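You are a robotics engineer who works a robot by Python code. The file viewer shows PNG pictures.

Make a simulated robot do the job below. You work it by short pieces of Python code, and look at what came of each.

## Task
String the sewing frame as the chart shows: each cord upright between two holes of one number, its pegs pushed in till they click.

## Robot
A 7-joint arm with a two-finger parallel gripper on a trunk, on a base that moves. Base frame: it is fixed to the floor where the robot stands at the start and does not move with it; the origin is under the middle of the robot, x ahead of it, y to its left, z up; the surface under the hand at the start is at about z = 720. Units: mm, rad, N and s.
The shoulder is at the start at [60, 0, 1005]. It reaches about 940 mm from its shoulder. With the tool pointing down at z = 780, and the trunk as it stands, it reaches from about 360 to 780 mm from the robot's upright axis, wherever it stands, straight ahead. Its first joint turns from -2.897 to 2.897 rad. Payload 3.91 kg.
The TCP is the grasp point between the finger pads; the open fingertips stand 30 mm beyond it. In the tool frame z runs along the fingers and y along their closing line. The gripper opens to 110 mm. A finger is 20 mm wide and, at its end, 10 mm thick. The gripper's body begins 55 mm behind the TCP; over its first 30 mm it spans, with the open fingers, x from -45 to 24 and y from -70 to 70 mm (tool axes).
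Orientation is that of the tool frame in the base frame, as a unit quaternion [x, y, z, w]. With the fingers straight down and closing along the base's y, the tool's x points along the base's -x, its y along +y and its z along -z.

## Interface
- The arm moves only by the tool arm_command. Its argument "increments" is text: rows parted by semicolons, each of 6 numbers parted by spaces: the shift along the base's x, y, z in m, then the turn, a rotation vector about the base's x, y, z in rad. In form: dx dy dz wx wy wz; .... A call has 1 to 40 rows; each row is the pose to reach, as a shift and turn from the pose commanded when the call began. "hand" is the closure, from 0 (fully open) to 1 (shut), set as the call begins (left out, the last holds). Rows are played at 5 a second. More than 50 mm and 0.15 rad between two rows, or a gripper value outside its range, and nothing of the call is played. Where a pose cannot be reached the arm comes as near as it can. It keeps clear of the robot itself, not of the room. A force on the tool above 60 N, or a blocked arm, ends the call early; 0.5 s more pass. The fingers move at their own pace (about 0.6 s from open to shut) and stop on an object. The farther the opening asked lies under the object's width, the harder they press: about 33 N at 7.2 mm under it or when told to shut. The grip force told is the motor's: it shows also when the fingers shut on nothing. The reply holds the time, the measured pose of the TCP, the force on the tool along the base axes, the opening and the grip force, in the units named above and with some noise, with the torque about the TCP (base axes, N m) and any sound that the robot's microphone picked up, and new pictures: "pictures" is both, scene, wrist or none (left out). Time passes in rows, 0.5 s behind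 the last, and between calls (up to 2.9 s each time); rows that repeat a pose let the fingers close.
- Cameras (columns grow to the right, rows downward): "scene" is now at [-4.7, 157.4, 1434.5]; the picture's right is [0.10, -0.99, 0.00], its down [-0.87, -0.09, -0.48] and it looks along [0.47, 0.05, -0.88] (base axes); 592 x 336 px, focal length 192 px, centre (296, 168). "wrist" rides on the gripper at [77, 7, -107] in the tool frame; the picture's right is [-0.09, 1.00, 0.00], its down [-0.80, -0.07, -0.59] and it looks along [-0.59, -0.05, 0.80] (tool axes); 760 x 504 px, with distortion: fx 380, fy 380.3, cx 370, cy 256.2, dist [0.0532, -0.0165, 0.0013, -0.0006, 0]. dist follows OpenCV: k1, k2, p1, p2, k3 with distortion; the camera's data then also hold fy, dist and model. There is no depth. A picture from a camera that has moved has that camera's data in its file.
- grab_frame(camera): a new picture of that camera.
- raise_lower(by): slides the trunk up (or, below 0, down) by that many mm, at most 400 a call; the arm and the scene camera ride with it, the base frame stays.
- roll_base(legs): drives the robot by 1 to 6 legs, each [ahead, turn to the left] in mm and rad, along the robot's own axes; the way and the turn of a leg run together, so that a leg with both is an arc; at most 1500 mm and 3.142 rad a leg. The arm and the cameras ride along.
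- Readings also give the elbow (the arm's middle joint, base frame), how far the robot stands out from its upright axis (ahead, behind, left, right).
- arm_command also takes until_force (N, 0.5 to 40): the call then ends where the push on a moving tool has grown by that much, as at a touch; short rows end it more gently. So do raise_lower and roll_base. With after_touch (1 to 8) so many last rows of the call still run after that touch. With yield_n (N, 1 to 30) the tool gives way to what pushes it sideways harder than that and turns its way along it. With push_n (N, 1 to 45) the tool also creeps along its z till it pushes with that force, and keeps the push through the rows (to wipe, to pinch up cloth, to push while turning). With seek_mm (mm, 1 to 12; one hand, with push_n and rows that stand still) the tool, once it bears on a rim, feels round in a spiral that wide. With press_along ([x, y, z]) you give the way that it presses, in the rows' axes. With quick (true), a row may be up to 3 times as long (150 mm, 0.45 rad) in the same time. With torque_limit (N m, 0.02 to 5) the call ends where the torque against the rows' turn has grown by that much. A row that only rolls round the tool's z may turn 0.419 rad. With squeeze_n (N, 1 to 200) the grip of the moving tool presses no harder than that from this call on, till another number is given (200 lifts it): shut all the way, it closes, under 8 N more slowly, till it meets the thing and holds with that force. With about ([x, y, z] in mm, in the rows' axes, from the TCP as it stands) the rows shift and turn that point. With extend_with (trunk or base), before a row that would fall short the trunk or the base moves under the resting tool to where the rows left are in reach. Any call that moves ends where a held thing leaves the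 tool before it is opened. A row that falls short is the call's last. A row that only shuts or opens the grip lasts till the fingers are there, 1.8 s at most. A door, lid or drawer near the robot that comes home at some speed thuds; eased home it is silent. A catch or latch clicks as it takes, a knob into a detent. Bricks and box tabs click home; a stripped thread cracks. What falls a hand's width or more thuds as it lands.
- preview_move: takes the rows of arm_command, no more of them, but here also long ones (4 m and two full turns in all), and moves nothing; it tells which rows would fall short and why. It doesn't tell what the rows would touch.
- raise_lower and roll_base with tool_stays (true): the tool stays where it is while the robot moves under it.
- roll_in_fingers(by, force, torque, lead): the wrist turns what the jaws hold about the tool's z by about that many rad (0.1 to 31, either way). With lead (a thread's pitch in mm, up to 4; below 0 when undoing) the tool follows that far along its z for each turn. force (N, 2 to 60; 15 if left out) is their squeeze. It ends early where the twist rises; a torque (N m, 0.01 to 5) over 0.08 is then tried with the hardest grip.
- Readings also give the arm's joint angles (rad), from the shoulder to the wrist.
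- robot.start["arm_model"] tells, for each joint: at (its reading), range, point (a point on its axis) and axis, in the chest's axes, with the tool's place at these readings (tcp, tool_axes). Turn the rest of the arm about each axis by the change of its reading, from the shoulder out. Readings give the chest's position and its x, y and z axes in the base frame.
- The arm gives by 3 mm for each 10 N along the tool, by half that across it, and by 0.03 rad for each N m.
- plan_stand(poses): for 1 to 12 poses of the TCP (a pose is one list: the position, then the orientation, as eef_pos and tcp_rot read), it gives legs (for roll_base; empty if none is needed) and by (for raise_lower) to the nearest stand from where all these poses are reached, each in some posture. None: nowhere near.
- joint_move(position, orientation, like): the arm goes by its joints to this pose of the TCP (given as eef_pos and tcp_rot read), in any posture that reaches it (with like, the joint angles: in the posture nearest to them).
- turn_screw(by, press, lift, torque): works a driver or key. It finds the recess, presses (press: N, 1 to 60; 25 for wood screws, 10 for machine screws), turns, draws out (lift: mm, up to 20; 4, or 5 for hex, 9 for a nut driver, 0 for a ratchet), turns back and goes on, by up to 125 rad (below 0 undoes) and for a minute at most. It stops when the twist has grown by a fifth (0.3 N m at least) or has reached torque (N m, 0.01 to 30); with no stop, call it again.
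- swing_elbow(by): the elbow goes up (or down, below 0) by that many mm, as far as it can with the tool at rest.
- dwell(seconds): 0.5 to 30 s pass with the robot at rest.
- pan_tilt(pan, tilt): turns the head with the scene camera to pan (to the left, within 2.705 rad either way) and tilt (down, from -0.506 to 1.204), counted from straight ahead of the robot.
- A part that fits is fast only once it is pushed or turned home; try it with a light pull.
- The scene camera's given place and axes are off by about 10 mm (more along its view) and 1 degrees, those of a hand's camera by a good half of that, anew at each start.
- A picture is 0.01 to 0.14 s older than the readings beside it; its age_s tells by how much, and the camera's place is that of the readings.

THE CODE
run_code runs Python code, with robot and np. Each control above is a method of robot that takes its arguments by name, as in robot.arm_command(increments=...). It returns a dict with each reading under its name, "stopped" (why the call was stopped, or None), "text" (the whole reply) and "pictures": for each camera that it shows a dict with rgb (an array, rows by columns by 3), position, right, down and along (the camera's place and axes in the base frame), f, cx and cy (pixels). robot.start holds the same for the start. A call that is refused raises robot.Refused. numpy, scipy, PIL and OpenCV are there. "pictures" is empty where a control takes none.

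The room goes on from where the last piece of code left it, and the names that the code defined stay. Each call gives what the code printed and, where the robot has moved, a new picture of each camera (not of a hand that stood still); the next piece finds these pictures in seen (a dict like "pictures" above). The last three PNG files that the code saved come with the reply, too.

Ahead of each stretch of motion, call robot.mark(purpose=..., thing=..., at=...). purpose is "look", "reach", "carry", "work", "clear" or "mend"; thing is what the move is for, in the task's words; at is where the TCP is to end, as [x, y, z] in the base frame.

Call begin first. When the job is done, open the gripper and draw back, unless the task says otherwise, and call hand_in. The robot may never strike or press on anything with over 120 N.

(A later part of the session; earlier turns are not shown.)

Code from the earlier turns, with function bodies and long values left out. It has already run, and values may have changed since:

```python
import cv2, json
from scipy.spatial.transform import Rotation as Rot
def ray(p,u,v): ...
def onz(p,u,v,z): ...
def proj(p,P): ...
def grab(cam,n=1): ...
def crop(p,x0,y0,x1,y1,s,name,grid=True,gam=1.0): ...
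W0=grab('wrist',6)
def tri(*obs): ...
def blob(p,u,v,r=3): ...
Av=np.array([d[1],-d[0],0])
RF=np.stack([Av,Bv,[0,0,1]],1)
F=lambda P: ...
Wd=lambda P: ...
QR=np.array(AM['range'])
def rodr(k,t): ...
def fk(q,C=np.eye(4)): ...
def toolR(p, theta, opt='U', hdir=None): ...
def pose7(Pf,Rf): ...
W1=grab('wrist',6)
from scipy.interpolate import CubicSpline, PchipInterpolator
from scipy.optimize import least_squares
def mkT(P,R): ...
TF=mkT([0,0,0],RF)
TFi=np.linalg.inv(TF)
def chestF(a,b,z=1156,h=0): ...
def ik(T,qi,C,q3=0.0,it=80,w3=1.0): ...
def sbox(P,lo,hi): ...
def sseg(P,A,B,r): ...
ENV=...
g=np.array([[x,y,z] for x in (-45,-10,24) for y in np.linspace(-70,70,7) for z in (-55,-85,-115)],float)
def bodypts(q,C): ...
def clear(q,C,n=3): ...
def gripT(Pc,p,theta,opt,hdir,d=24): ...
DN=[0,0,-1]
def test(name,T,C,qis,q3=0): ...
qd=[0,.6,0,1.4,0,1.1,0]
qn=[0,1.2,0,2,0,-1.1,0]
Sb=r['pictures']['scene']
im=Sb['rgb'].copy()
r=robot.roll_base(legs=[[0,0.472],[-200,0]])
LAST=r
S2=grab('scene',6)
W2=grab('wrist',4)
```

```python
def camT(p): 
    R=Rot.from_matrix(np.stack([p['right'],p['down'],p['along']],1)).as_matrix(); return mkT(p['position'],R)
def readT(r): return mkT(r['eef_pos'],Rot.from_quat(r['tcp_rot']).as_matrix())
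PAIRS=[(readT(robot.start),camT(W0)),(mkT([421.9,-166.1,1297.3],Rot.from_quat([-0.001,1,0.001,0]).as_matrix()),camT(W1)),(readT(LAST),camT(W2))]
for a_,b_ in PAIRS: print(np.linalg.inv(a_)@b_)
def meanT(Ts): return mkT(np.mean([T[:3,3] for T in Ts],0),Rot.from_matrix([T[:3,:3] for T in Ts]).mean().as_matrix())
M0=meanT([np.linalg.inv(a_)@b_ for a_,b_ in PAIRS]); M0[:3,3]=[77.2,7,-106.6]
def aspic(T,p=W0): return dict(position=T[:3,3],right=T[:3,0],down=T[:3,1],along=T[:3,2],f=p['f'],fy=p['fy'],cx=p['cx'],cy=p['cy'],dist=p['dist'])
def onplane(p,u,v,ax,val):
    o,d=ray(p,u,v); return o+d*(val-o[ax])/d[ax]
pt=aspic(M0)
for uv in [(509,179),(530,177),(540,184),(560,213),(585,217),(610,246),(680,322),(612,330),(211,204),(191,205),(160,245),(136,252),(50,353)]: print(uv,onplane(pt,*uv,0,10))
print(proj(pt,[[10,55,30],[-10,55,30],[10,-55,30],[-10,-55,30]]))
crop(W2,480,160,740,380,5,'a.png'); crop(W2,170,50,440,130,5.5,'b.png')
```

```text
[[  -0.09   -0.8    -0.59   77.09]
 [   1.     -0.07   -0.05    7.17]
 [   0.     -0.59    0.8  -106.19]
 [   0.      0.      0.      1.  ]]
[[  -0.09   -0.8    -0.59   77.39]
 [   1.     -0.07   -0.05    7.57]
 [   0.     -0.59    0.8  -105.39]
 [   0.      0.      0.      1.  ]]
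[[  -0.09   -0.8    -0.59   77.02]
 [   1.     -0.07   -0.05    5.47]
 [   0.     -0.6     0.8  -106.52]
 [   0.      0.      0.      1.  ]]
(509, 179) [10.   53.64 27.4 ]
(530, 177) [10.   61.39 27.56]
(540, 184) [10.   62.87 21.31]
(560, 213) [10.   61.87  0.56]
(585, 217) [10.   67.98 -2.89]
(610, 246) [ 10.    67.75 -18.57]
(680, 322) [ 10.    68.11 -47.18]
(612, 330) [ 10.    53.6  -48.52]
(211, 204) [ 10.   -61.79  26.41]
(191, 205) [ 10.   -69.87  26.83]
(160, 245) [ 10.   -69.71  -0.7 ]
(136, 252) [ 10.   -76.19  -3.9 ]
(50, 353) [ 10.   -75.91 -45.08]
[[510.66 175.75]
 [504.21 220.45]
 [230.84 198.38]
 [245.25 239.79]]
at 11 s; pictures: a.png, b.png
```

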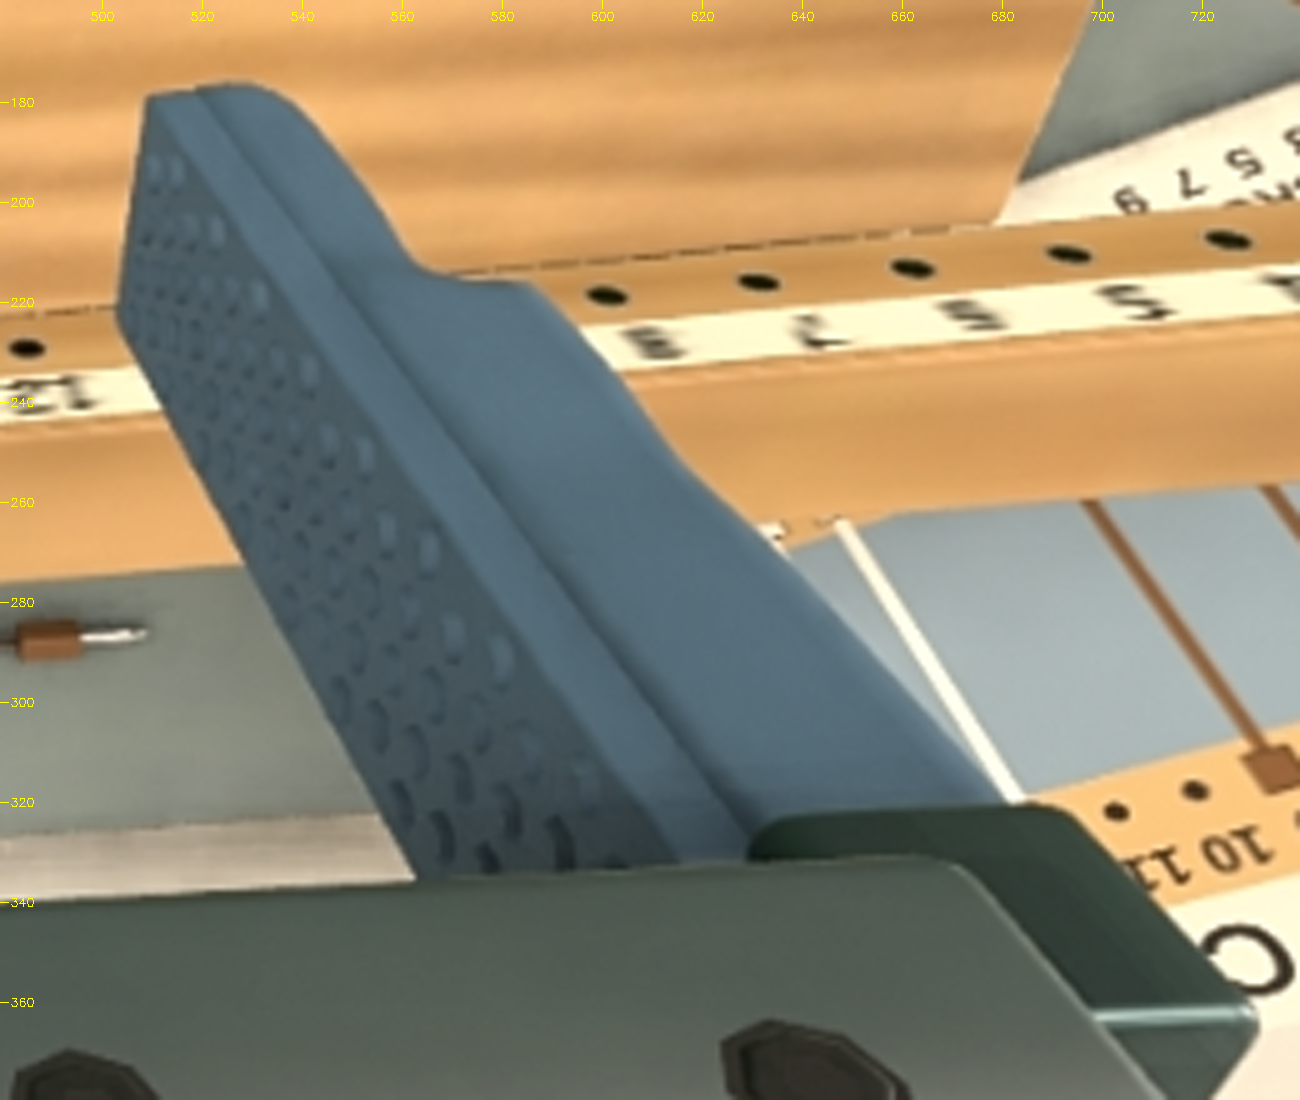

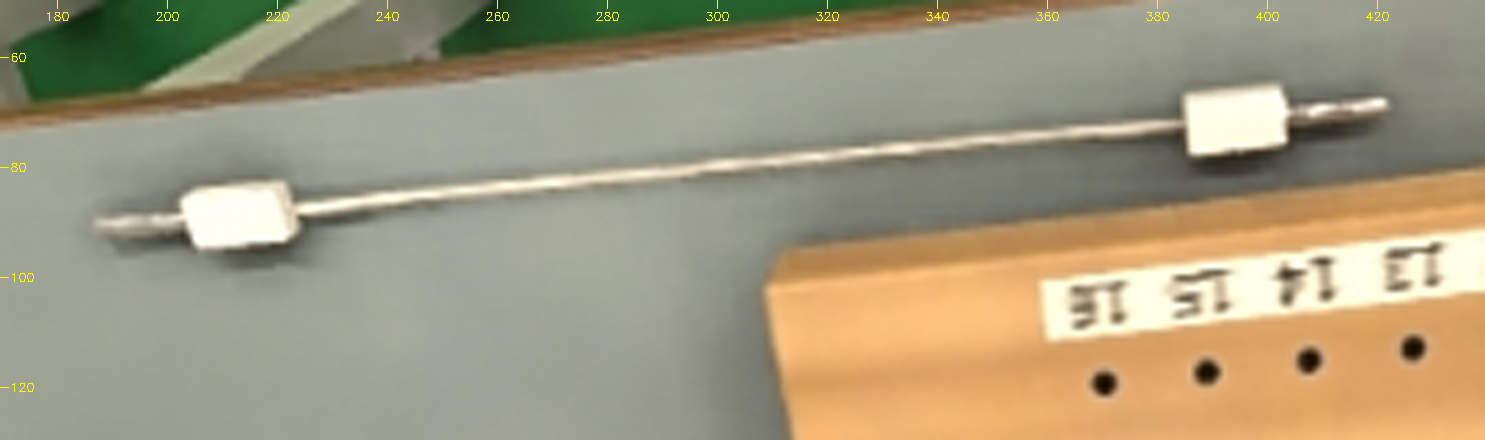

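```python
def exp6(x): return mkT(x[:3],Rot.from_rotvec(np.array(x[3:6])).as_matrix())
M0i=np.linalg.inv(M0)
def toolF(p): return TFi@camT(p)@M0i
CAL=np.r_[np.zeros(6),341,263,0,750,30,47,1028,0]
def holes(c=None):
    c=CAL if c is None else c
    a0,b0,yw,zl,pi_,da,zt,db=c[6:14]; ea=np.array([np.cos(yw),np.sin(yw),0]); eb=np.array([-np.sin(yw),np.cos(yw),0]); k=np.arange(16)[:,None]
    L=np.array([a0,b0-225,zl])+eb*pi_*(7.5-k); H=L+ea*da+eb*db; H[:,2]=zt; return np.r_[L,H]
def mount(c=None): return M0@exp6((CAL if c is None else c)[:6])
def cal(p,c=None):
    q=aspic(toolF(p)@mount(c)); q['rgb']=p['rgb']; return q
def holeblob(p,u,v,r):
    g=p['rgb'].astype(float)[:,:,0]; H_,W_=g.shape
    for it in range(3):
        x,y=int(round(u)),int(round(v))
        if x-r<0 or y-r<0 or x+r>=W_ or y+r>=H_: return None
        w=g[y-r:y+r+1,x-r:x+r+1]; ring=np.r_[w[0],w[-1],w[:,0],w[:,-1]]; bg=np.median(ring); mn=w.min()
        if mn>bg*0.45 or bg<90: return None
        m=np.clip((bg*0.7-w)/(bg*0.7-mn-0.15*(bg-mn)),0,1); yy,xx=np.mgrid[y-r:y+r+1,x-r:x+r+1]; u,v=(m*xx).sum()/m.sum(),(m*yy).sum()/m.sum()
    if ring.min()<bg*0.62: return None
    return u,v
def findholes(p,tol=8):
    q=cal(p); Hs=holes(); uv=proj(q,Hs); out=[]
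    for i,(P,(u,v)) in enumerate(zip(Hs,uv)):
        d=(P-q['position'])@q['along']
        if d<30 or np.linalg.norm(P-q['position'])>1.7*d or not(0<u<760 and 0<v<345): continue
        if i>=16 and q['position'][0]>P[0]-15: continue
        b=holeblob(p,u,v,int(np.ceil(380*6.0/d*np.linalg.norm(P-q['position'])/d))+2)
        if b and np.hypot(b[0]-u,b[1]-v)<tol: out.append((i,b))
    return out
VIEWS=[]
FING=[([10,55,30],(509,178.7)),([-10,55,30],(503,222.5)),([10,-55,30],(211,203.7)),([-10,-55,30],(227,244.5))]
def fitcal(show=True):
    global CAL
    def res(c):
        r=[c[:3]/5,c[3:6]/0.01,[(c[10]-30)/0.05,c[13]/0.2]]
        pt=aspic(mount(c)); r.append(((proj(pt,[f[0] for f in FING])-[f[1] for f in FING])/1.5).ravel()); Hs=holes(c)
        for p,obs in VIEWS:
            if obs: r.append(((proj(cal(p,c),Hs[[i for i,_ in obs]])-[b for _,b in obs])/0.5).ravel())
        return np.concatenate(r)
    s=least_squares(res,CAL,loss='soft_l1',x_scale=np.r_[1,1,1,.003,.003,.003,1,1,.003,1,.1,1,1,1]); CAL=s.x
    if show:
        print('mount',CAL[:3],CAL[3:6]*1000,'frame',CAL[6:8],round(CAL[8],4),CAL[9:]); print('sd',np.sqrt(np.diag(np.linalg.inv(s.jac.T@s.jac))).round(3)); print('fing',s.fun[8:16]*1.5)
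        for p,obs in VIEWS[-6:]:
            if obs: e=proj(cal(p),holes()[[i for i,_ in obs]])-[b for _,b in obs]; print(len(obs),e.mean(0),e.std(0))
print(proj(cal(W2),holes()[[0,15,19,31]]))
VIEWS=[(W0,[(31,holeblob(W0,742,113.7,14) or (742,113.7))]),(W1,[(31,holeblob(W1,599,59.5,7)),(30,holeblob(W1,639.5,35.5,8)),(29,holeblob(W1,682,10,8) or (682.3,10))]),
 (W2,[(0,holeblob(W2,667.5,84,5)),(15,holeblob(W2,370.3,119.3,5)),(31,holeblob(W2,375.5,239.3,5)),(23,holeblob(W2,601,218.7,6) or (601,218.7))])]
print([o for _,o in VIEWS]); fitcal(); VIEWS[2]=(W2,findholes(W2)); fitcal()
q=cal(W2)
for uv in [(187,90.5),(202.5,89),(223,87.7),(385,72.3),(403.5,70.5),(422,68.5)]: print(onz(q,*uv,727))
```

```text
[[648.2   89.25]
 [365.09 117.21]
 [694.34 206.01]
 [366.04 230.48]]
[[(31, (742, 113.7))], [(31, None), (30, None), (29, (682.3, 10))], [(0, (np.float64(667.6600650860066), np.float64(83.61844103517743))), (15, (np.float64(370.3740067139761), np.float64(119.3057621212765))), (31, (np.float64(375.5693022490852), np.float64(239.13605526088563))), (23, (np.float64(600.9843983557548), np.float64(218.75868834080714)))]]
Traceback (most recent call last):
  File "code12", line 50, in <module>
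    print([o for _,o in VIEWS]); fitcal(); VIEWS[2]=(W2,findholes(W2)); fitcal()
                                 ~~~~~~^^
  File "code12", line 42, in fitcal
    s=least_squares(res,CAL,loss='soft_l1',x_scale=np.r_[1,1,1,.003,.003,.003,1,1,.003,1,.1,1,1,1]); CAL=s.x
  File "code12", line 40, in res
    if obs: r.append(((proj(cal(p,c),Hs[[i for i,_ in obs]])-[b for _,b in obs])/0.5).ravel())
                       ~~~~~~~~~~~~~~~~~~~~~~~~~~~~~~~~~~~~~^~~~~~~~~~~~~~~~~~~
ValueError: setting an array element with a sequence. The requested array has an inhomogeneous shape after 1 dimensions. The detected shape was (3,) + inhomogeneous part.
at 11 s; pictures: none, as the robot has not moved
```

```python
VIEWS[1]=(W1,[(31,(598.8,59.4)),(30,(639.1,35.4)),(29,(682.2,9.7))])
fitcal(); VIEWS[2]=(W2,findholes(W2)); fitcal()
q=cal(W2)
for uv in [(187,90.5),(202.5,89),(223,87.7),(385,72.3),(403.5,70.5),(422,68.5)]: print(onz(q,*uv,727))
print('board edge top',onz(q,309,101.5,CAL[9]),onz(q,400,92.5,CAL[9]),'bottom',onz(q,312,95,720),onz(q,400,85,720))
```

```text
mount [ 2.78 -2.64  9.45] [-0.73  7.33  1.49] frame [336.02 279.08] 0.0207 [ 770.35   29.98   48.4  1043.45   -0.02]
sd [0.54 0.58 0.78 0.   0.   0.   1.76 1.21 0.   2.15 0.05 1.03 1.17 0.2 ]
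fing [ 0.28 -1.41 -0.62  2.04 -0.42 -2.39  0.39  0.68]
1 [0.01 0.26] [0. 0.]
3 [-0.1  -0.06] [0.07 0.02]
4 [ 0.16 -0.02] [0.26 0.12]
mount [ 3.01 -2.56  9.55] [-0.54  5.95  3.04] frame [336.54 278.74] 0.0197 [ 770.07   29.97   48.41 1043.63   -0.04]
sd [0.49 0.6  0.79 0.   0.   0.   1.73 1.13 0.   1.72 0.06 0.8  1.09 0.2 ]
fing [ 0.22 -1.86 -0.58  1.67 -0.62 -2.29  0.31  0.78]
1 [0.05 0.36] [0. 0.]
3 [-0.15 -0.05] [0.06 0.05]
19 [ 0.05 -0.02] [0.19 0.15]
[ 284.38 -465.    727.  ]
[ 284.01 -439.39  727.  ]
[ 284.56 -405.92  727.  ]
[ 283.35 -142.02  727.  ]
[ 283.4  -112.48  727.  ]
[283.21 -83.11 727.  ]
board edge top [ 305.92 -263.83  770.07] [ 305.03 -121.75  770.07] bottom [ 308.49 -265.43  720.  ] [ 305.75 -118.42  720.  ]
at 11 s; pictures: none, as the robot has not moved
```

```python
from scipy.spatial.transform import RotationSpline
def chestNow(): 
    return TFi@mkT(LAST['chest position'],Rot.from_matrix(np.array(LAST['chest axes']).T).as_matrix())
def qNow(): return np.array(LAST['joint angles'])
def now():
    return toolF(robot.grab_frame(camera='wrist')['pictures']['wrist'])
def resample(Td,v=36,w=0.11,ramp=2.5,nmax=40):
    P=np.array([T[:3,3] for T in Td]); Rs=Rot.from_matrix([T[:3,:3] for T in Td])
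    ds=np.maximum(np.linalg.norm(np.diff(P,axis=0),axis=1)/v,(Rs[1:]*Rs[:-1].inv()).magnitude()/w)+1e-9; s=np.r_[0,np.cumsum(ds)]; L=s[-1]
    n=int(np.ceil(L+min(ramp,np.sqrt(L)*1.2))); n=max(n,2); t=np.linspace(0,n,n*20+1); rp=min(n/2,max(n-L,0.5))
    vel=np.clip(np.minimum(t,n-t)/rp,0,1); vel=vel*vel*(3-2*vel); u=np.r_[0,np.cumsum((vel[1:]+vel[:-1])/2)]; u=u/u[-1]*L; out=[]
    for x in u[20::20]:
        i=min(np.searchsorted(s,x,'right')-1,len(s)-2); f=(x-s[i])/(s[i+1]-s[i])
        out.append(mkT(P[i]*(1-f)+P[i+1]*f,(Rot.from_rotvec((Rs[i+1]*Rs[i].inv()).as_rotvec()*f)*Rs[i]).as_matrix()))
    return out
def dense(Ws,n=200):
    P=np.array([T[:3,3] for T in Ws]); Rs=Rot.from_matrix([T[:3,:3] for T in Ws])
    d=np.linalg.norm(np.diff(P,axis=0),axis=1)+150*(Rs[1:]*Rs[:-1].inv()).magnitude()+1e-6; s=np.r_[0,np.cumsum(d)]; t=np.linspace(0,s[-1],n)
    Q=Rs.as_quat()
    for i in range(1,len(Q)):
        if Q[i]@Q[i-1]<0: Q[i]*=-1
    Pp=PchipInterpolator(s,P)(t); Rr=Rot.from_quat(PchipInterpolator(s,Q)(t)).as_matrix()
    return [mkT(a,b) for a,b in zip(Pp,Rr)]
def path(Ws,**k): return resample(dense(Ws),**k)
def sim(Ts,q=None,C=None,every=0):
    q=qNow() if q is None else np.array(q); C=chestNow() if C is None else C; worst={}; mx=0; me=0
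    for i,T in enumerate(Ts):
        q2,e=ik(T,q,C,q3=q[2]*0.9,w3=0.3); mx=max(mx,abs(q2-q).max()); me=max(me,e); q=q2
        for c,k,en in clear(q,C,4):
            if c<worst.get((k,en),(1e9,))[0]: worst[(k,en)]=(c,i)
        if every and i%every==0: print(i,T[:3,3].round(),q.round(2))
    print('rows',len(Ts),'end q',q.round(2),'max dq',round(mx,2),'err',round(me,1),sorted([(v,k) for k,v in worst.items()])[:4]); return q
def rows(Ts,T0_):
    out=[]
    for T in Ts:
        d=RF@(T[:3,3]-T0_[:3,3])/1000; w=RF@Rot.from_matrix(T[:3,:3]@T0_[:3,:3].T).as_rotvec(); out.append(' '.join(f'{x:.5f}' for x in np.r_[d,w]))
    return '; '.join(out)
def brief(r):
    keys=('clock','eef_pos','tcp_rot','ft_force','ft_torque','gripper_width','grasp_force','joint angles','elbow','trunk travel','robot x','stands out','chest','head pan')
    extra=[l for l in r['text'].split('\n') if not l.startswith(keys)]
    print('t',r.get('clock'),'pos',F(r['eef_pos']).round(1),'F',F(r['ft_force']).round(1),'M',F(r['ft_torque']).round(2),'w',r['gripper_width'],r['grasp_force'],'q',np.array(r['joint angles']).round(2),'elb',F(r['elbow']).round(),'cz',r['chest position'][2],'|',r['stopped'],extra)
def play(Ts,T0_=None,width=None,**k):
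    global LAST
    T0_=now() if T0_ is None else T0_
    if width is not None: k['hand']=float(np.clip(1-width/110,0,1))
    LAST=robot.arm_command(increments=rows(Ts,T0_),**k); brief(LAST)
    PAIRS.append((readT(LAST),camT(robot.grab_frame(camera='wrist')['pictures']['wrist']))); return LAST
def shift(T,d): T=T.copy(); T[:3,3]+=np.array(d,float); return T
def mark(p,thing,T): robot.mark(purpose=p,thing=thing,at=[float(x) for x in Wd(T[:3,3]).round(1)])
Tn=now(); G=gripT([278,-130,727],[0,1,0],35,'D',DN); P1=shift(G,[-15,-25,190])
Ts=path([Tn,P1]); sim(Ts); print(robot.preview_move(increments=rows(Ts,Tn))['text'])
mark('reach','peg of the front white cord',G)
play(Ts,Tn,width=30)
W3=grab('wrist',4); o=findholes(W3,25); print([i for i,_ in o]); print(proj(cal(W3),holes()[[8,11,15]]))
```

```text
rows 18 end q [ 0.61  0.78 -0.02  1.88  0.62  0.97  0.46] max dq 0.08 err 0.0 [((37, 15), ('hand', 'postR')), ((47, 13), ('hand', 'bar')), ((66, 16), ('flange', 'postR')), ((68, 17), ('wrist', 'bar'))]
every row is in reach
t 14.8 pos [ 262.5 -167.3  936.2] F [-0.3 -0.2  0.2] M [-0.01  0.03  0.  ] w 30.1 0.0 q [ 0.48  0.79 -0.18  1.88  0.73  1.02  0.38] elb [ 124. -139. 1396.] cz 1154.1 | None ["joints allow a turn about the tool's z of: [2.967, -4.887]"]
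[10, 11, 12, 13, 14, 15]
[[455.43 -42.42]
 [465.35  85.88]
 [478.96 248.51]]
at 15 s; pictures: scene, wrist
```

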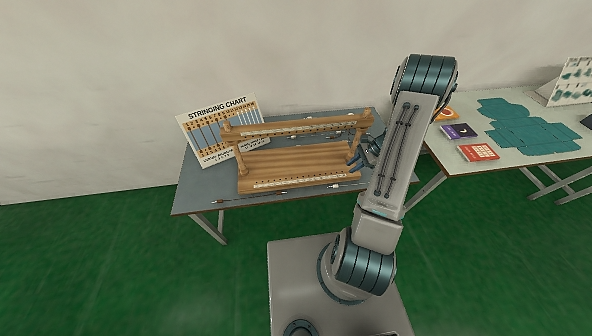

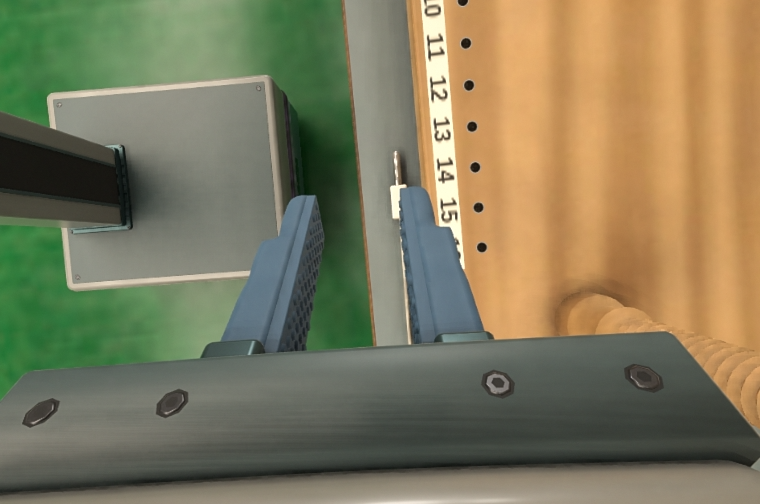

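```python
VIEWS.append((W3,o)); crop(W3,270,130,490,270,7,'a.png')
def fitcal(show=True,useF=True):
    global CAL
    def res(c):
        r=[c[:3]/6,c[3:6]/0.01,[(c[10]-30)/PSD,c[13]/0.2]]
        pt=aspic(mount(c)); r.append(((proj(pt,[f[0] for f in FING])-[f[1] for f in FING])/FSD).ravel()); Hs=holes(c)
        for p,obs in VIEWS:
            if obs: r.append(((proj(cal(p,c),Hs[[i for i,_ in obs]])-[b for _,b in obs])/0.5).ravel())
        return np.concatenate(r)
    s=least_squares(res,CAL,loss='soft_l1',x_scale=np.r_[1,1,1,.003,.003,.003,1,1,.003,1,.1,1,1,1]); CAL=s.x
    if show:
        print('mount',CAL[:3],CAL[3:6]*1000,'frame',CAL[6:8],round(CAL[8],4),CAL[9:]); print('sd',np.sqrt(np.diag(np.linalg.inv(s.jac.T@s.jac))).round(3)); print('fing',s.fun[8:8+2*len(FING)]*FSD)
        for p,obs in VIEWS[-6:]:
            if obs: e=proj(cal(p),holes()[[i for i,_ in obs]])-[b for _,b in obs]; print(len(obs),e.mean(0),e.std(0))
PSD=1.0;FSD=100; fitcal(); FSD=2; fitcal()
```

```text
mount [3.93 0.52 9.18] [1.36 0.88 3.3 ] frame [338.35 276.7 ] 0.0176 [ 770.29   29.93   48.51 1045.4    -0.02]
sd [1.08 1.84 2.72 0.   0.   0.   1.33 2.   0.   3.92 0.12 0.77 3.9  0.2 ]
fing [-0.58 -9.66 -1.13 -5.49 -0.42 -9.49  0.56 -6.  ]
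1 [-0.21  0.04] [0. 0.]
3 [ 0.07 -0.  ] [0.02 0.08]
19 [ 0.01 -0.01] [0.11 0.19]
6 [-0.01  0.01] [0.23 0.16]
mount [ 3.3  -2.57  9.8 ] [-2.76  4.11  5.77] frame [339.28 278.94] 0.0164 [ 768.65   30.01   47.99 1043.06   -0.1 ]
sd [0.53 0.65 0.96 0.   0.   0.   0.62 0.89 0.   1.71 0.08 0.73 1.37 0.22]
fing [ 0.31 -3.32 -0.38  0.39 -1.07 -2.76  0.11  0.32]
1 [-0.31  0.71] [0. 0.]
3 [ 0.07 -0.18] [0.03 0.06]
19 [ 0.06 -0.  ] [0.22 0.15]
6 [-0.03  0.05] [0.23 0.22]
at 15 s; pictures: a.png
```

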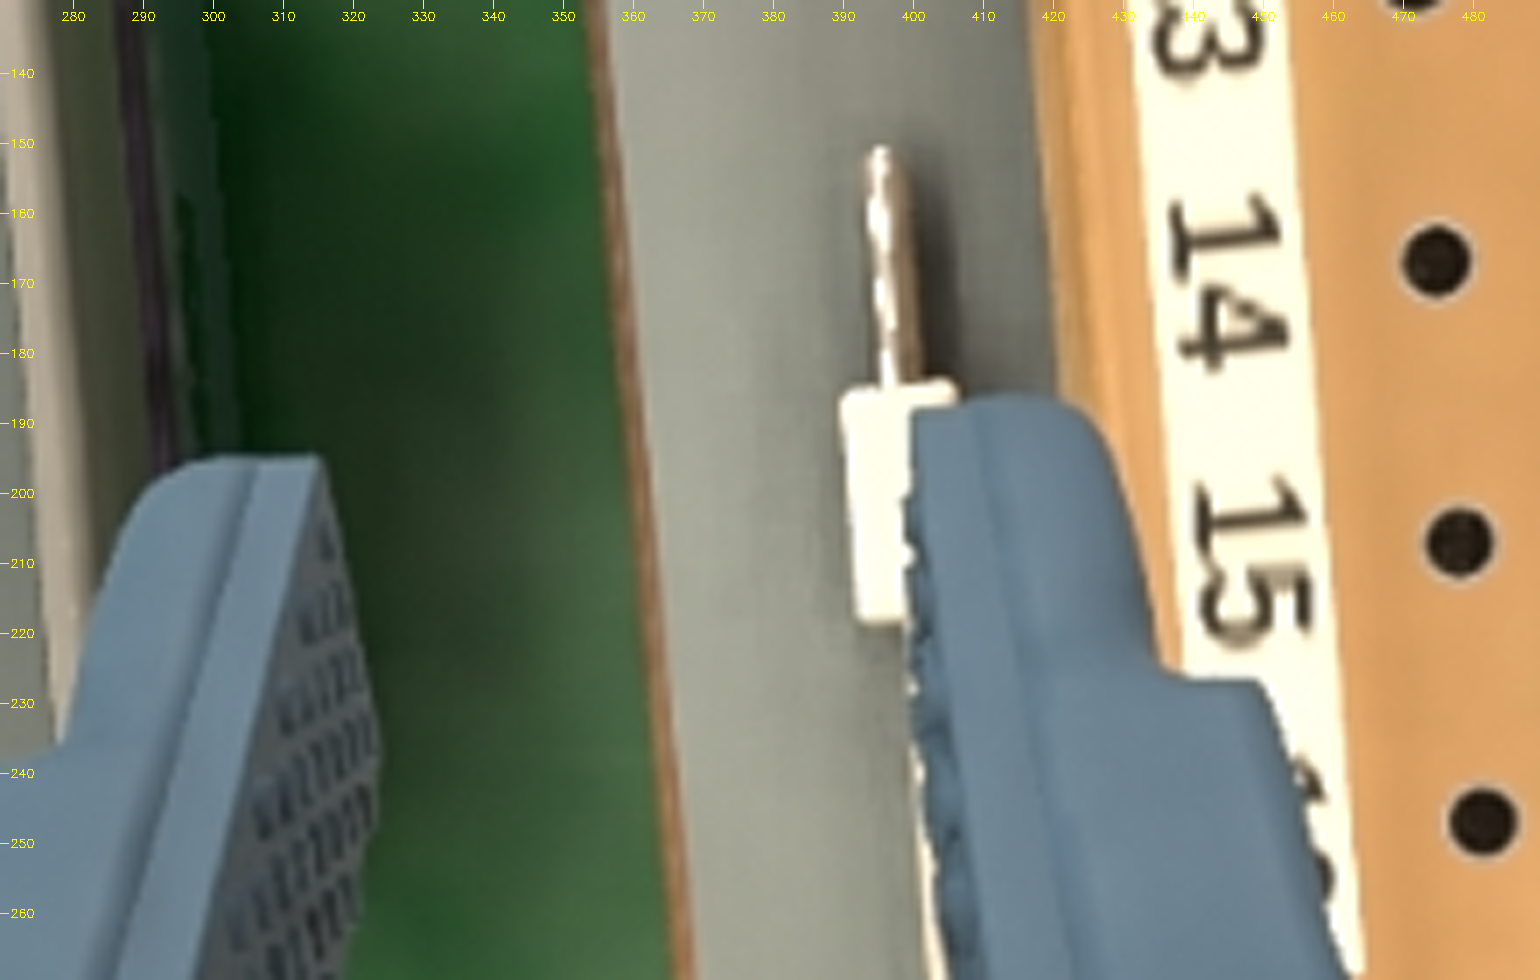

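```python
FING=[([9,55,29.5],(509,178.7)),([-9,55,29.5],(503,222.5)),([9,-55,29.5],(211,203.7)),([-9,-55,29.5],(227,244.5)),([9,15,29.5],(400,188.2)),([9,-15,29.5],(315,194.7)),([-9,-15,29.5],(324,236))]
FSD=2; PSD=0.1; fitcal()
c0,c1,c2,c3=[cal(w) for w in (W0,W1,W2,W3)]
print('w tip',tri((c2,422,68.5),(c3,395.5,150.3)))
print('w tip R',tri((c0,279,97),(c1,296,72.5),(c2,187,90.5)))
print('brown',tri((c0,419,147),(c1,409.5,115),(c2,284,173.5)))
print('far w',tri((c0,477,334),(c1,462,284.5),(c2,288,324)))
print('table corner FR',tri((c0,196,132),(c1,228,103),(c2,105,79.5)),'BR',tri((c1,416.5,326),(c2,234.5,345.5)))
print('post top',tri((c0,705,274),(c1,564,148.5),(c2,321,298)))
print('bar corner top front',tri((c1,499,137),(c2,289.5,262)),'top back',tri((c1,516,173),(c2,297,290)),'bottom front',tri((c1,487,122),(c2,296,241)))
for z in (720,730,740): print(z,onz(c3,417,135,z),onz(c3,421,190,z),onz(c3,355.5,135,z),onz(c3,368,260,z))
print(onz(c3,424,135,CAL[9]),onz(c3,428,190,CAL[9]))
```

```text
mount [ 3.39 -2.45  9.98] [-2.48  3.98  5.57] frame [339.26 278.87] 0.0165 [ 768.55   30.01   48.07 1042.92   -0.1 ]
sd [0.46 0.4  0.94 0.   0.   0.   0.54 0.69 0.   1.46 0.06 0.69 1.32 0.22]
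fing [ 0.37 -0.43  0.3  -1.34 -0.94 -0.04 -1.38 -1.23 -2.26 -0.06  1.71  0.3   0.65 -0.52]
1 [-0.3   0.63] [0. 0.]
3 [ 0.08 -0.17] [0.03 0.05]
19 [ 0.05 -0.  ] [0.21 0.16]
6 [-0.03  0.05] [0.23 0.22]
w tip (array([285.79, -82.9 , 724.04]), [0.2, 0.2])
w tip R (array([ 286.72, -464.12,  726.44]), [1.2, 1.3, 2.1])
brown (array([ 442.07, -342.47,  724.62]), [0.6, 0.7, 1.0])
far w (array([ 844.8 , -424.88,  723.29]), [1.1, 0.5, 1.4])
table corner FR (array([ 263.57, -596.96,  708.85]), [0.8, 1.7, 1.7]) BR (array([ 907.84, -578.94,  724.88]), [1.3, 1.3])
post top (array([ 411.6 , -229.87, 1109.64]), [0.3, 0.7, 0.5])
bar corner top front (array([ 394.52, -264.42, 1069.13]), [0.7, 0.7]) top back (array([ 432.6 , -263.67, 1071.84]), [0.8, 0.8]) bottom front (array([ 395.38, -264.18, 1027.28]), [0.3, 0.3])
720 [305.68 -70.43 720.  ] [ 305.73 -118.21  720.  ] [252.01 -65.41 720.  ] [ 254.28 -176.07  720.  ]
730 [304.73 -73.15 730.  ] [ 304.78 -119.52  730.  ] [252.65 -68.28 730.  ] [ 254.85 -175.68  730.  ]
740 [303.78 -75.87 740.  ] [ 303.83 -120.84  740.  ] [253.29 -71.15 740.  ] [ 255.42 -175.28  740.  ]
[306.25 -84.15 768.55] [ 306.33 -125.05  768.55]
at 15 s; pictures: none, as the robot has not moved
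```

```python
ZT=719.0
def post(P,b): return np.minimum(np.minimum(sseg(P,[411,b,770],[411,b,1095],17),sseg(P,[411,b,1018],[411,b,1019],36)),sseg(P,[411,b,770],[411,b,785],24))
ENV.update(table=lambda P:sbox(P,[252,-590,690],[905,690,ZT]),board=lambda P:sbox(P,[306,-264,720],[560,372,769]),bar=lambda P:sbox(P,[387,-266,1026],[434,374,1073]),
  postR=lambda P:post(P,-230),postL=lambda P:post(P,338),wall=lambda P:915-P[:,0])
Tn=now(); G=gripT([286.5,-421,ZT+7],[0,-1,0],33,'D',DN); P1=shift(G,[0,12,75])
mid=mkT([255,-290,915],toolR([-1,0,0],np.radians(-5),'D',DN))
Ts=path([Tn,mid,P1],w=0.135); sim(Ts,every=4); print(robot.preview_move(increments=rows(Ts,Tn))['text'])
mark('reach','right peg of the front white cord',G)
play(Ts,Tn,width=36)
W4=grab('wrist',4); print(proj(cal(W4),[[286.5,-421,ZT+7]]))
```

```text
0 [ 263. -168.  937.] [ 0.49  0.78 -0.16  1.88  0.71  1.01  0.38]
4 [ 259. -198.  936.] [ 0.53  0.73 -0.11  1.91  0.53  0.83  0.08]
8 [ 256. -236.  930.] [ 0.57  0.7  -0.07  1.95  0.39  0.61 -0.32]
12 [ 255. -279.  919.] [ 0.62  0.71 -0.05  1.96  0.26  0.44 -0.75]
16 [ 258. -321.  899.] [ 0.65  0.78 -0.03  1.9  -0.04  0.34 -1.01]
20 [ 268. -357.  868.] [ 0.64  0.88 -0.02  1.82 -0.64  0.31 -0.93]
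24 [ 281. -386.  834.] [ 0.6   1.01 -0.01  1.75 -1.32  0.4  -0.74]
rows 28 end q [ 0.59  1.06 -0.01  1.72 -1.54  0.46 -0.7 ] max dq 0.18 err 0.0 [((34, 4), ('hand', 'postR')), ((40, 26), ('wrist', 'postR')), ((45, 3), ('hand', 'bar')), ((45, 25), ('wrist', 'bar'))]
every row is in reach
t 20.9 pos [ 286.  -397.2  820.6] F [0.5 0.9 0.7] M [-0.03 -0.03  0.01] w 36.3 0.0 q [ 0.2   1.16 -0.52  1.72 -0.61  0.1  -1.34] elb [ 214.  -93. 1276.] cz 1154.1 | None ["joints allow a turn about the tool's z of: [6.109, -2.269]"]
[[365.33 206.23]]
at 21 s; pictures: scene, wrist
```

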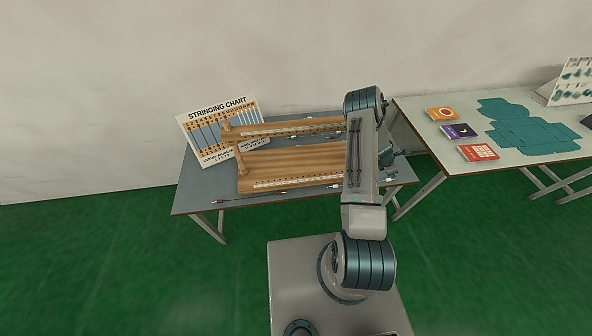

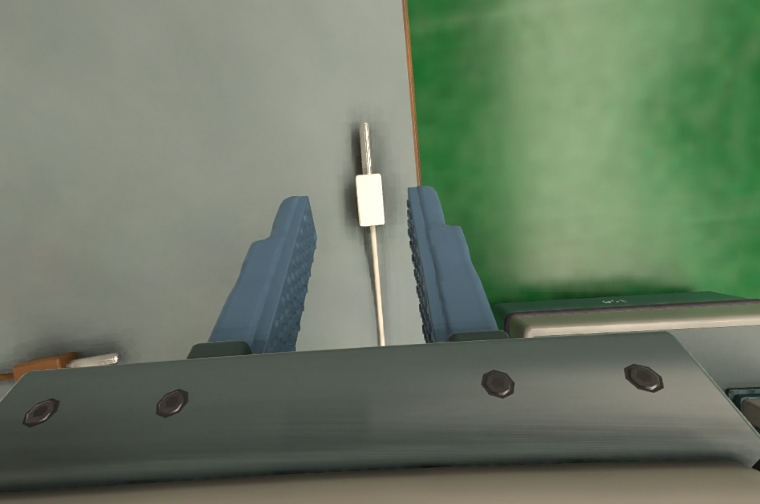

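```python
crop(W4,320,110,440,250,9,'a.png')
# compare IK models against the real end posture
qs=np.array([0.48,0.79,-0.18,1.88,0.73,1.02,0.38]); C=chestNow()
def step(T,q,C,Wt,lam=1e-3,it=12):
    q=q.copy()
    for k in range(it):
        Tq,p,ax=fk(q,C); e=np.r_[(T[:3,3]-Tq[:3,3])/300,Rot.from_matrix(T[:3,:3]@Tq[:3,:3].T).as_rotvec()]
        J=np.r_[np.cross(ax,Tq[:3,3]-p).T/300,ax.T]; Wi=np.diag(1/np.array(Wt,float))
        q=np.clip(q+Wi@J.T@np.linalg.solve(J@Wi@J.T+lam*np.eye(6),e),QR[:,0],QR[:,1])
        if np.linalg.norm(e)<1e-4: break
    return q,np.linalg.norm(e)*300
for Wt in ([1]*7,[2,2,2,2,1,1,1],[4,4,2,2,1,1,1]):
    q=qs.copy()
    for T in Ts: q,e=step(T,q,C,Wt)
    print(q.round(2))
```

```text
[ 0.2   1.15 -0.52  1.72 -0.57  0.11 -1.39]
[ 0.21  1.15 -0.52  1.72 -0.61  0.11 -1.35]
[ 0.21  1.15 -0.51  1.72 -0.66  0.11 -1.3 ]
at 21 s; pictures: a.png
```

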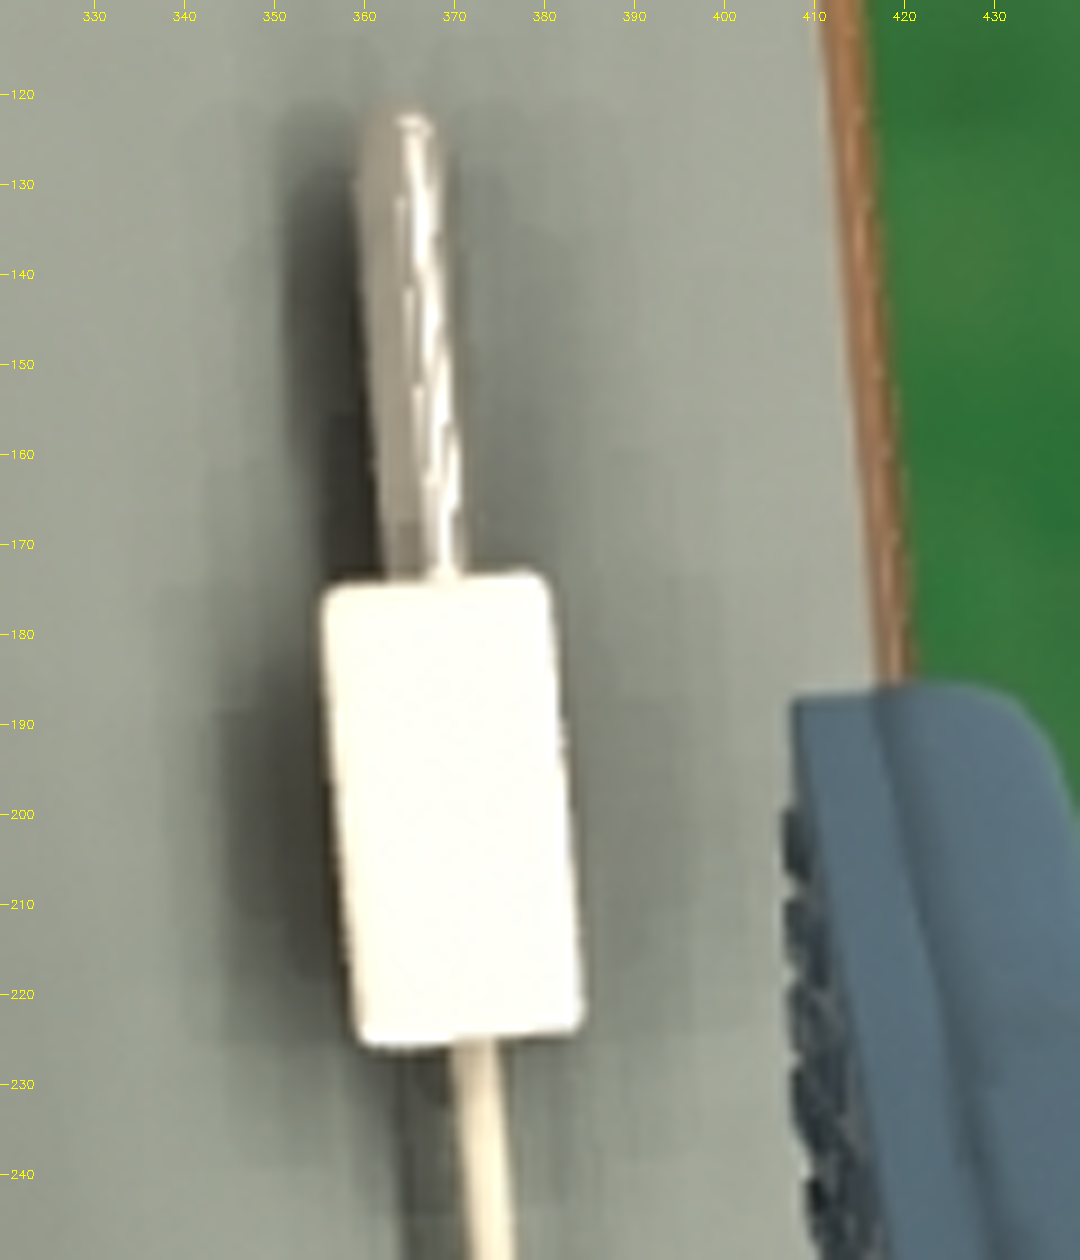

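```python
WT=[2,2,2,2,1,1,1]
def sim(Ts,q=None,C=None,every=0,quiet=False):
    q=qNow() if q is None else np.array(q); C=chestNow() if C is None else C; worst={}; mx=0; me=0; lim=9
    for i,T in enumerate(Ts):
        q2,e=step(T,q,C,WT); mx=max(mx,abs(q2-q).max()); me=max(me,e); q=q2; lim=min(lim,np.minimum(q-QR[:,0],QR[:,1]-q).min())
        for c,k,en in clear(q,C,5):
            if c<worst.get((k,en),(1e9,))[0]: worst[(k,en)]=(c,i)
        if every and i%every==0: print(i,T[:3,3].round(),q.round(2))
    if not quiet: print('rows',len(Ts),'end q',q.round(2),'max dq',round(mx,2),'err',round(me,1),'lim',round(lim,2),[f'{k[0]}-{k[1]} {v[0]}@{v[1]}' for v,k in sorted([(v,k) for k,v in worst.items()])[:5]])
    return q
c4=cal(W4)
cs=np.array([onz(c4,*uv,ZT+14) for uv in [(355.3,174.7),(380.5,172.8),(384.3,224),(359.3,226)]]); print(cs,np.linalg.norm(cs-np.roll(cs,1,0),axis=1),cs.mean(0))
print(onz(c4,364,121.5,ZT+7),onz(c4,366.5,170,ZT+7),onz(c4,372.3,227,ZT+7), np.linalg.norm(onz(c4,361.3,160,ZT+7)-onz(c4,370.8,159.3,ZT+7)))
print(tri((c4,364,121.5),(c2,187,90.5),(c0,279,97)))
print(tri((c4,119,357),(c0,419,147),(c2,284,173.5)))
```

```text
[[ 290.18 -437.86  733.  ]
 [ 276.47 -437.67  733.  ]
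 [ 276.57 -410.03  733.  ]
 [ 290.3  -410.06  733.  ]] [27.8  13.7  27.65 13.73] [ 283.38 -423.9   733.  ]
[ 283.43 -467.38  726.  ] [ 284.2  -440.98  726.  ] [ 283.51 -409.05  726.  ] 5.324761160422247
(array([ 284.89, -464.23,  729.24]), [2.7, 0.3, 2.8])
(array([ 443.77, -343.41,  718.26]), [1.0, 1.3, 1.2])
at 21 s; pictures: none, as the robot has not moved
```

```python
def graspT(c,p,theta,opt,zs,s0=1.0,gap=1.0,hdir=DN):
    p=np.array(p,float); p/=np.linalg.norm(p); R=toolR(p,np.radians(theta),opt,hdir)
    tip=np.array([c[0],c[1],zs+gap+10*np.sin(np.radians(abs(theta)))])+s0*p
    return mkT(tip-30*R[:,2],R)
pc=np.array([283.4,-423.9,ZT+7]); pp=np.array([0,-1.,0])
G=graspT(pc,pp,33,'D',ZT)
Tn=now(); play(path([Tn,shift(G,[0,0,30]),shift(G,[0,0,8])]),Tn)
Tn=now(); W5=grab('wrist',3); print(Tn[:3,3]-G[:3,3],Rot.from_matrix(Tn[:3,:3]@G[:3,:3].T).as_rotvec()*1000)
crop(W5,280,50,460,270,6,'a.png')
```

```text
t 22.1 pos [ 284.9 -407.2  757.5] F [ 0.8 -0.2  0.8] M [-0.01 -0.02 -0.01] w 36.3 0.1 q [ 0.22  1.32 -0.52  1.61 -0.59  0.07 -1.3 ] elb [ 229. -100. 1218.] cz 1154.1 | None ["joints allow a turn about the tool's z of: [6.109, -2.269]"]
[0.99 1.56 8.7 ] [ 0.04  7.01 -1.7 ]
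at 22 s; pictures: scene, wrist, a.png
```

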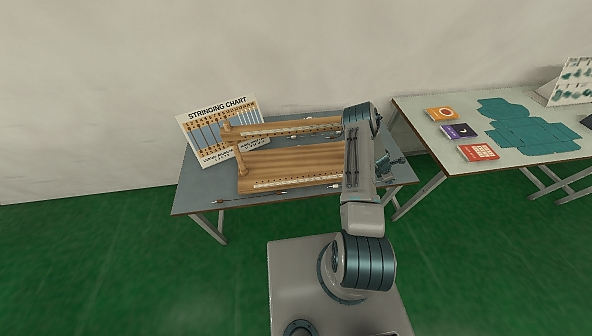

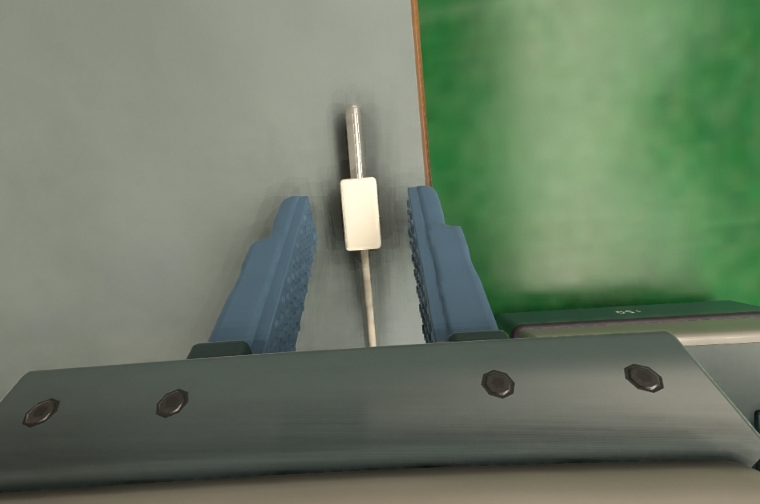

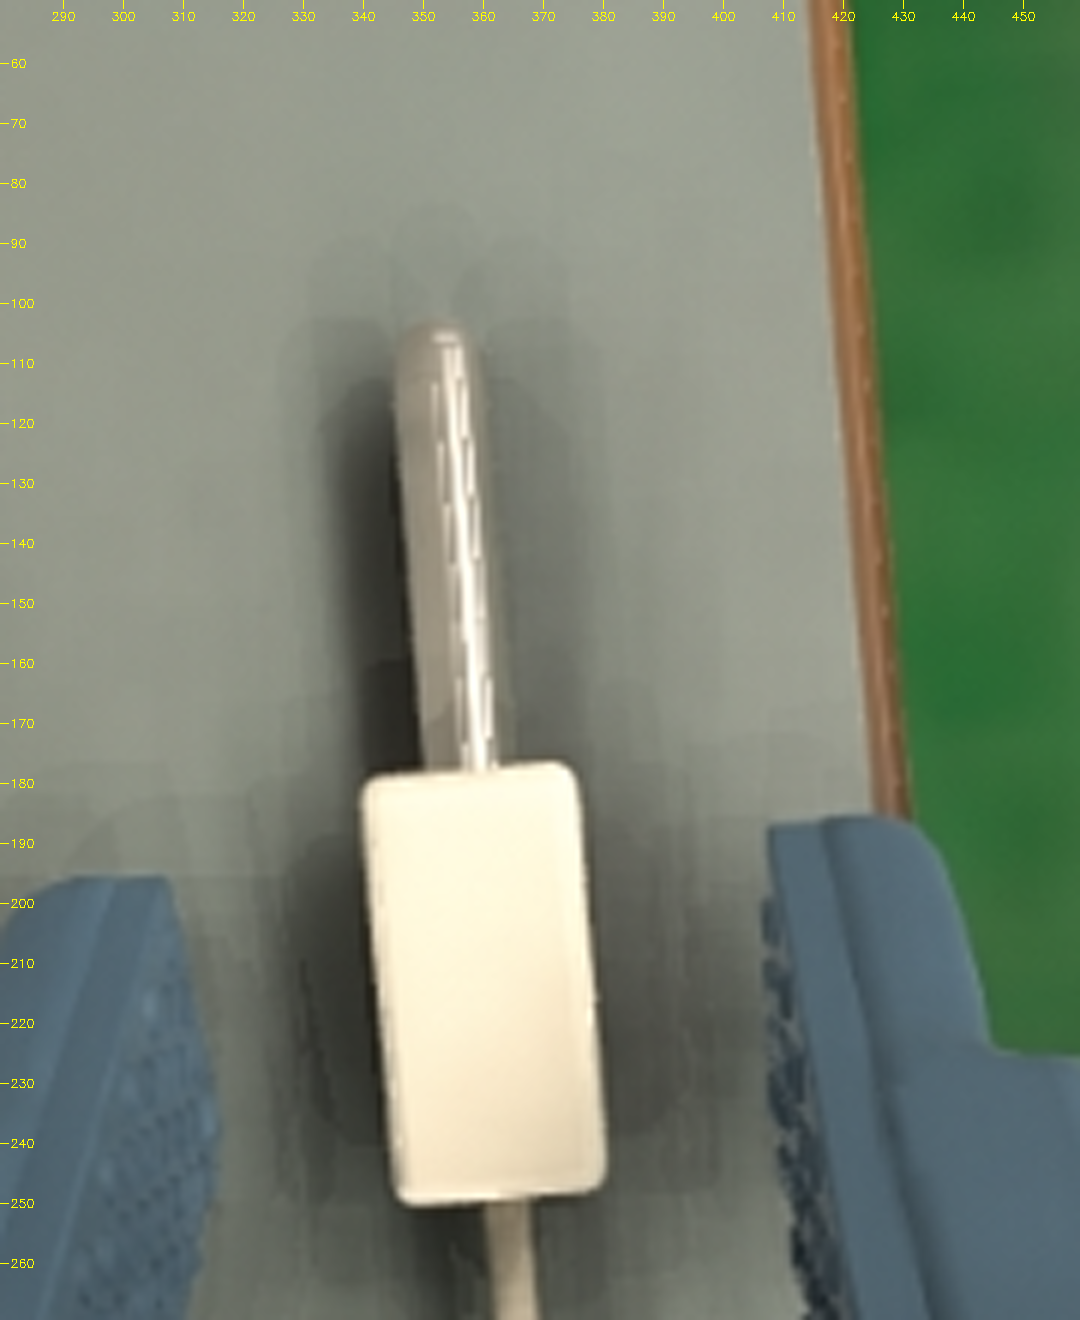

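```python
c5=cal(W5)
for z in (729,731,733,735):
    a_=np.array([onz(c4,*uv,z) for uv in [(355.3,174.7),(380.5,172.8),(384.3,224),(359.3,226)]]); b_=np.array([onz(c5,*uv,z) for uv in [(339.5,178.7),(375.3,176),(381,247.7),(345.3,250.7)]])
    print(z,np.linalg.norm(a_-np.roll(a_,1,0),axis=1),a_.mean(0),np.linalg.norm(b_-np.roll(b_,1,0),axis=1),b_.mean(0))
Ts=[shift(G,[0,0,z]) for z in (6,4,2.5,1,-0.5,-2,-3.5,-5,-6.5)]
play(Ts,Tn,until_force=3)
Tn=now(); print(Tn[:3,3]-G[:3,3]); lowc=lambda T:min((T@np.array([x,0,30,1]))[2] for x in (-10,10)); print(lowc(Tn))
```

```text
729 [28.33 13.97 28.18 14.  ] [ 283.54 -424.26  729.  ] [28.54 14.18 28.31 14.34] [ 284.32 -423.07  729.  ]
731 [28.07 13.84 27.91 13.86] [ 283.46 -424.08  731.  ] [28.16 13.99 27.94 14.15] [ 284.2  -422.96  731.  ]
733 [27.8  13.7  27.65 13.73] [ 283.38 -423.9   733.  ] [27.79 13.81 27.56 13.96] [ 284.08 -422.86  733.  ]
735 [27.53 13.57 27.38 13.6 ] [ 283.3  -423.73  735.  ] [27.41 13.62 27.19 13.77] [ 283.96 -422.76  735.  ]
t 23.9 pos [ 282.6 -408.   749.2] F [-0.6  0.4  0.3] M [0.   0.04 0.  ] w 36.3 0.1 q [ 0.22  1.34 -0.54  1.6  -0.58  0.05 -1.29] elb [ 227.  -99. 1210.] cz 1154.1 | stopped in row 6: the force on the tool changed by as much as was asked; the commanded pose now lies on the row's line, as far along as the tool got ["joints allow a turn about the tool's z of: [6.109, -2.443]", "stopped in row 6: the force on the tool changed by as much as was asked; the commanded pose now lies on the row's line, as far along as the tool got"]
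[-0.26 -1.4   1.06]
721.0783330854475
at 24 s; pictures: scene, wrist
```

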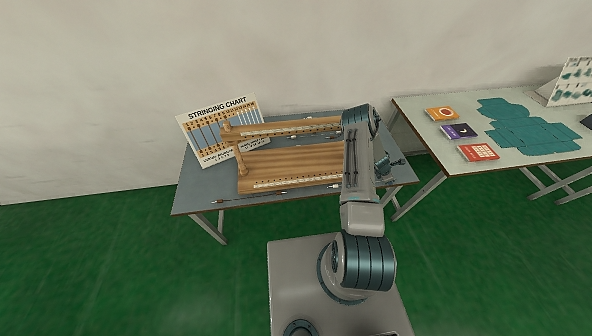

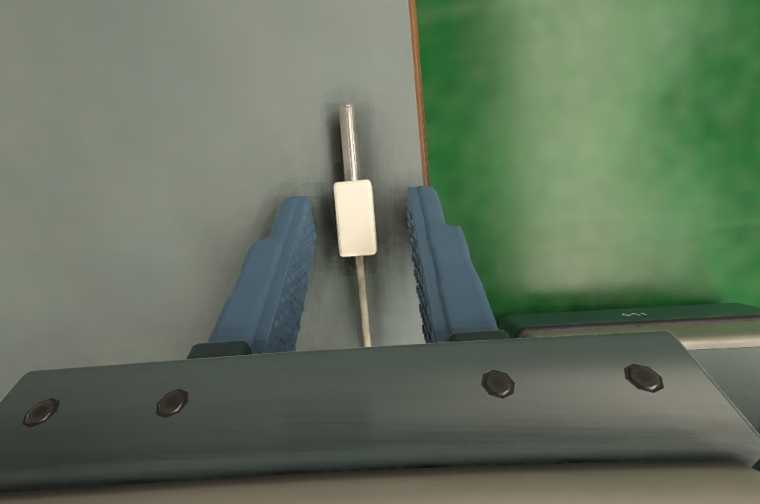

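```python
W6=grab('wrist',3); c6=cal(W6)
for a_,b_ in PAIRS: print((np.linalg.inv(a_)@b_)[:3,3], Rot.from_matrix((np.linalg.inv(a_)@b_@M0i)[:3,:3]).as_rotvec()*1000)
def whiterect(p,u,v):
    g=p['rgb'].astype(float); m=((g[:,:,0]>205)).astype(np.uint8); m=cv2.morphologyEx(m,cv2.MORPH_OPEN,np.ones((15,15),np.uint8))
    n,l=cv2.connectedComponents(m); ys,xs=np.nonzero(l==l[v,u]); return cv2.minAreaRect(np.c_[xs,ys].astype(np.float32))
for w,c,uv in ((W4,c4,(370,200)),(W5,c5,(360,213)),(W6,c6,(355,218))):
    rc=whiterect(w,*uv); print(rc,onz(c,*rc[0],734))
crop(W6,280,80,460,280,6,'a.png')
```

```text
[  77.09    7.17 -106.19] [0.12 0.93 0.79]
[  77.39    7.57 -105.39] [ 0.81  0.85 -0.38]
[  77.02    5.47 -106.52] [-0.94 -1.78 -0.42]
[  78.      7.76 -107.29] [-1.82  0.04 -0.44]
[  77.19    7.32 -106.22] [-1.89  1.13 -3.86]
[  77.96    6.73 -108.32] [-6.39  0.75 -1.37]
[  80.11    6.51 -107.65] [0.19 0.65 0.75]
((370.0, 199.5), (49.0, 26.0), 90.0) [ 283.25 -423.82  734.  ]
((360.37109375, 213.5095672607422), (71.3231201171875, 35.38454055786133), 85.76361083984375) [ 283.98 -422.82  734.  ]
((354.89337158203125, 217.5076141357422), (75.23688507080078, 37.475948333740234), 85.91438293457031) [ 284.58 -424.15  734.  ]
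at 24 s; pictures: a.png
```

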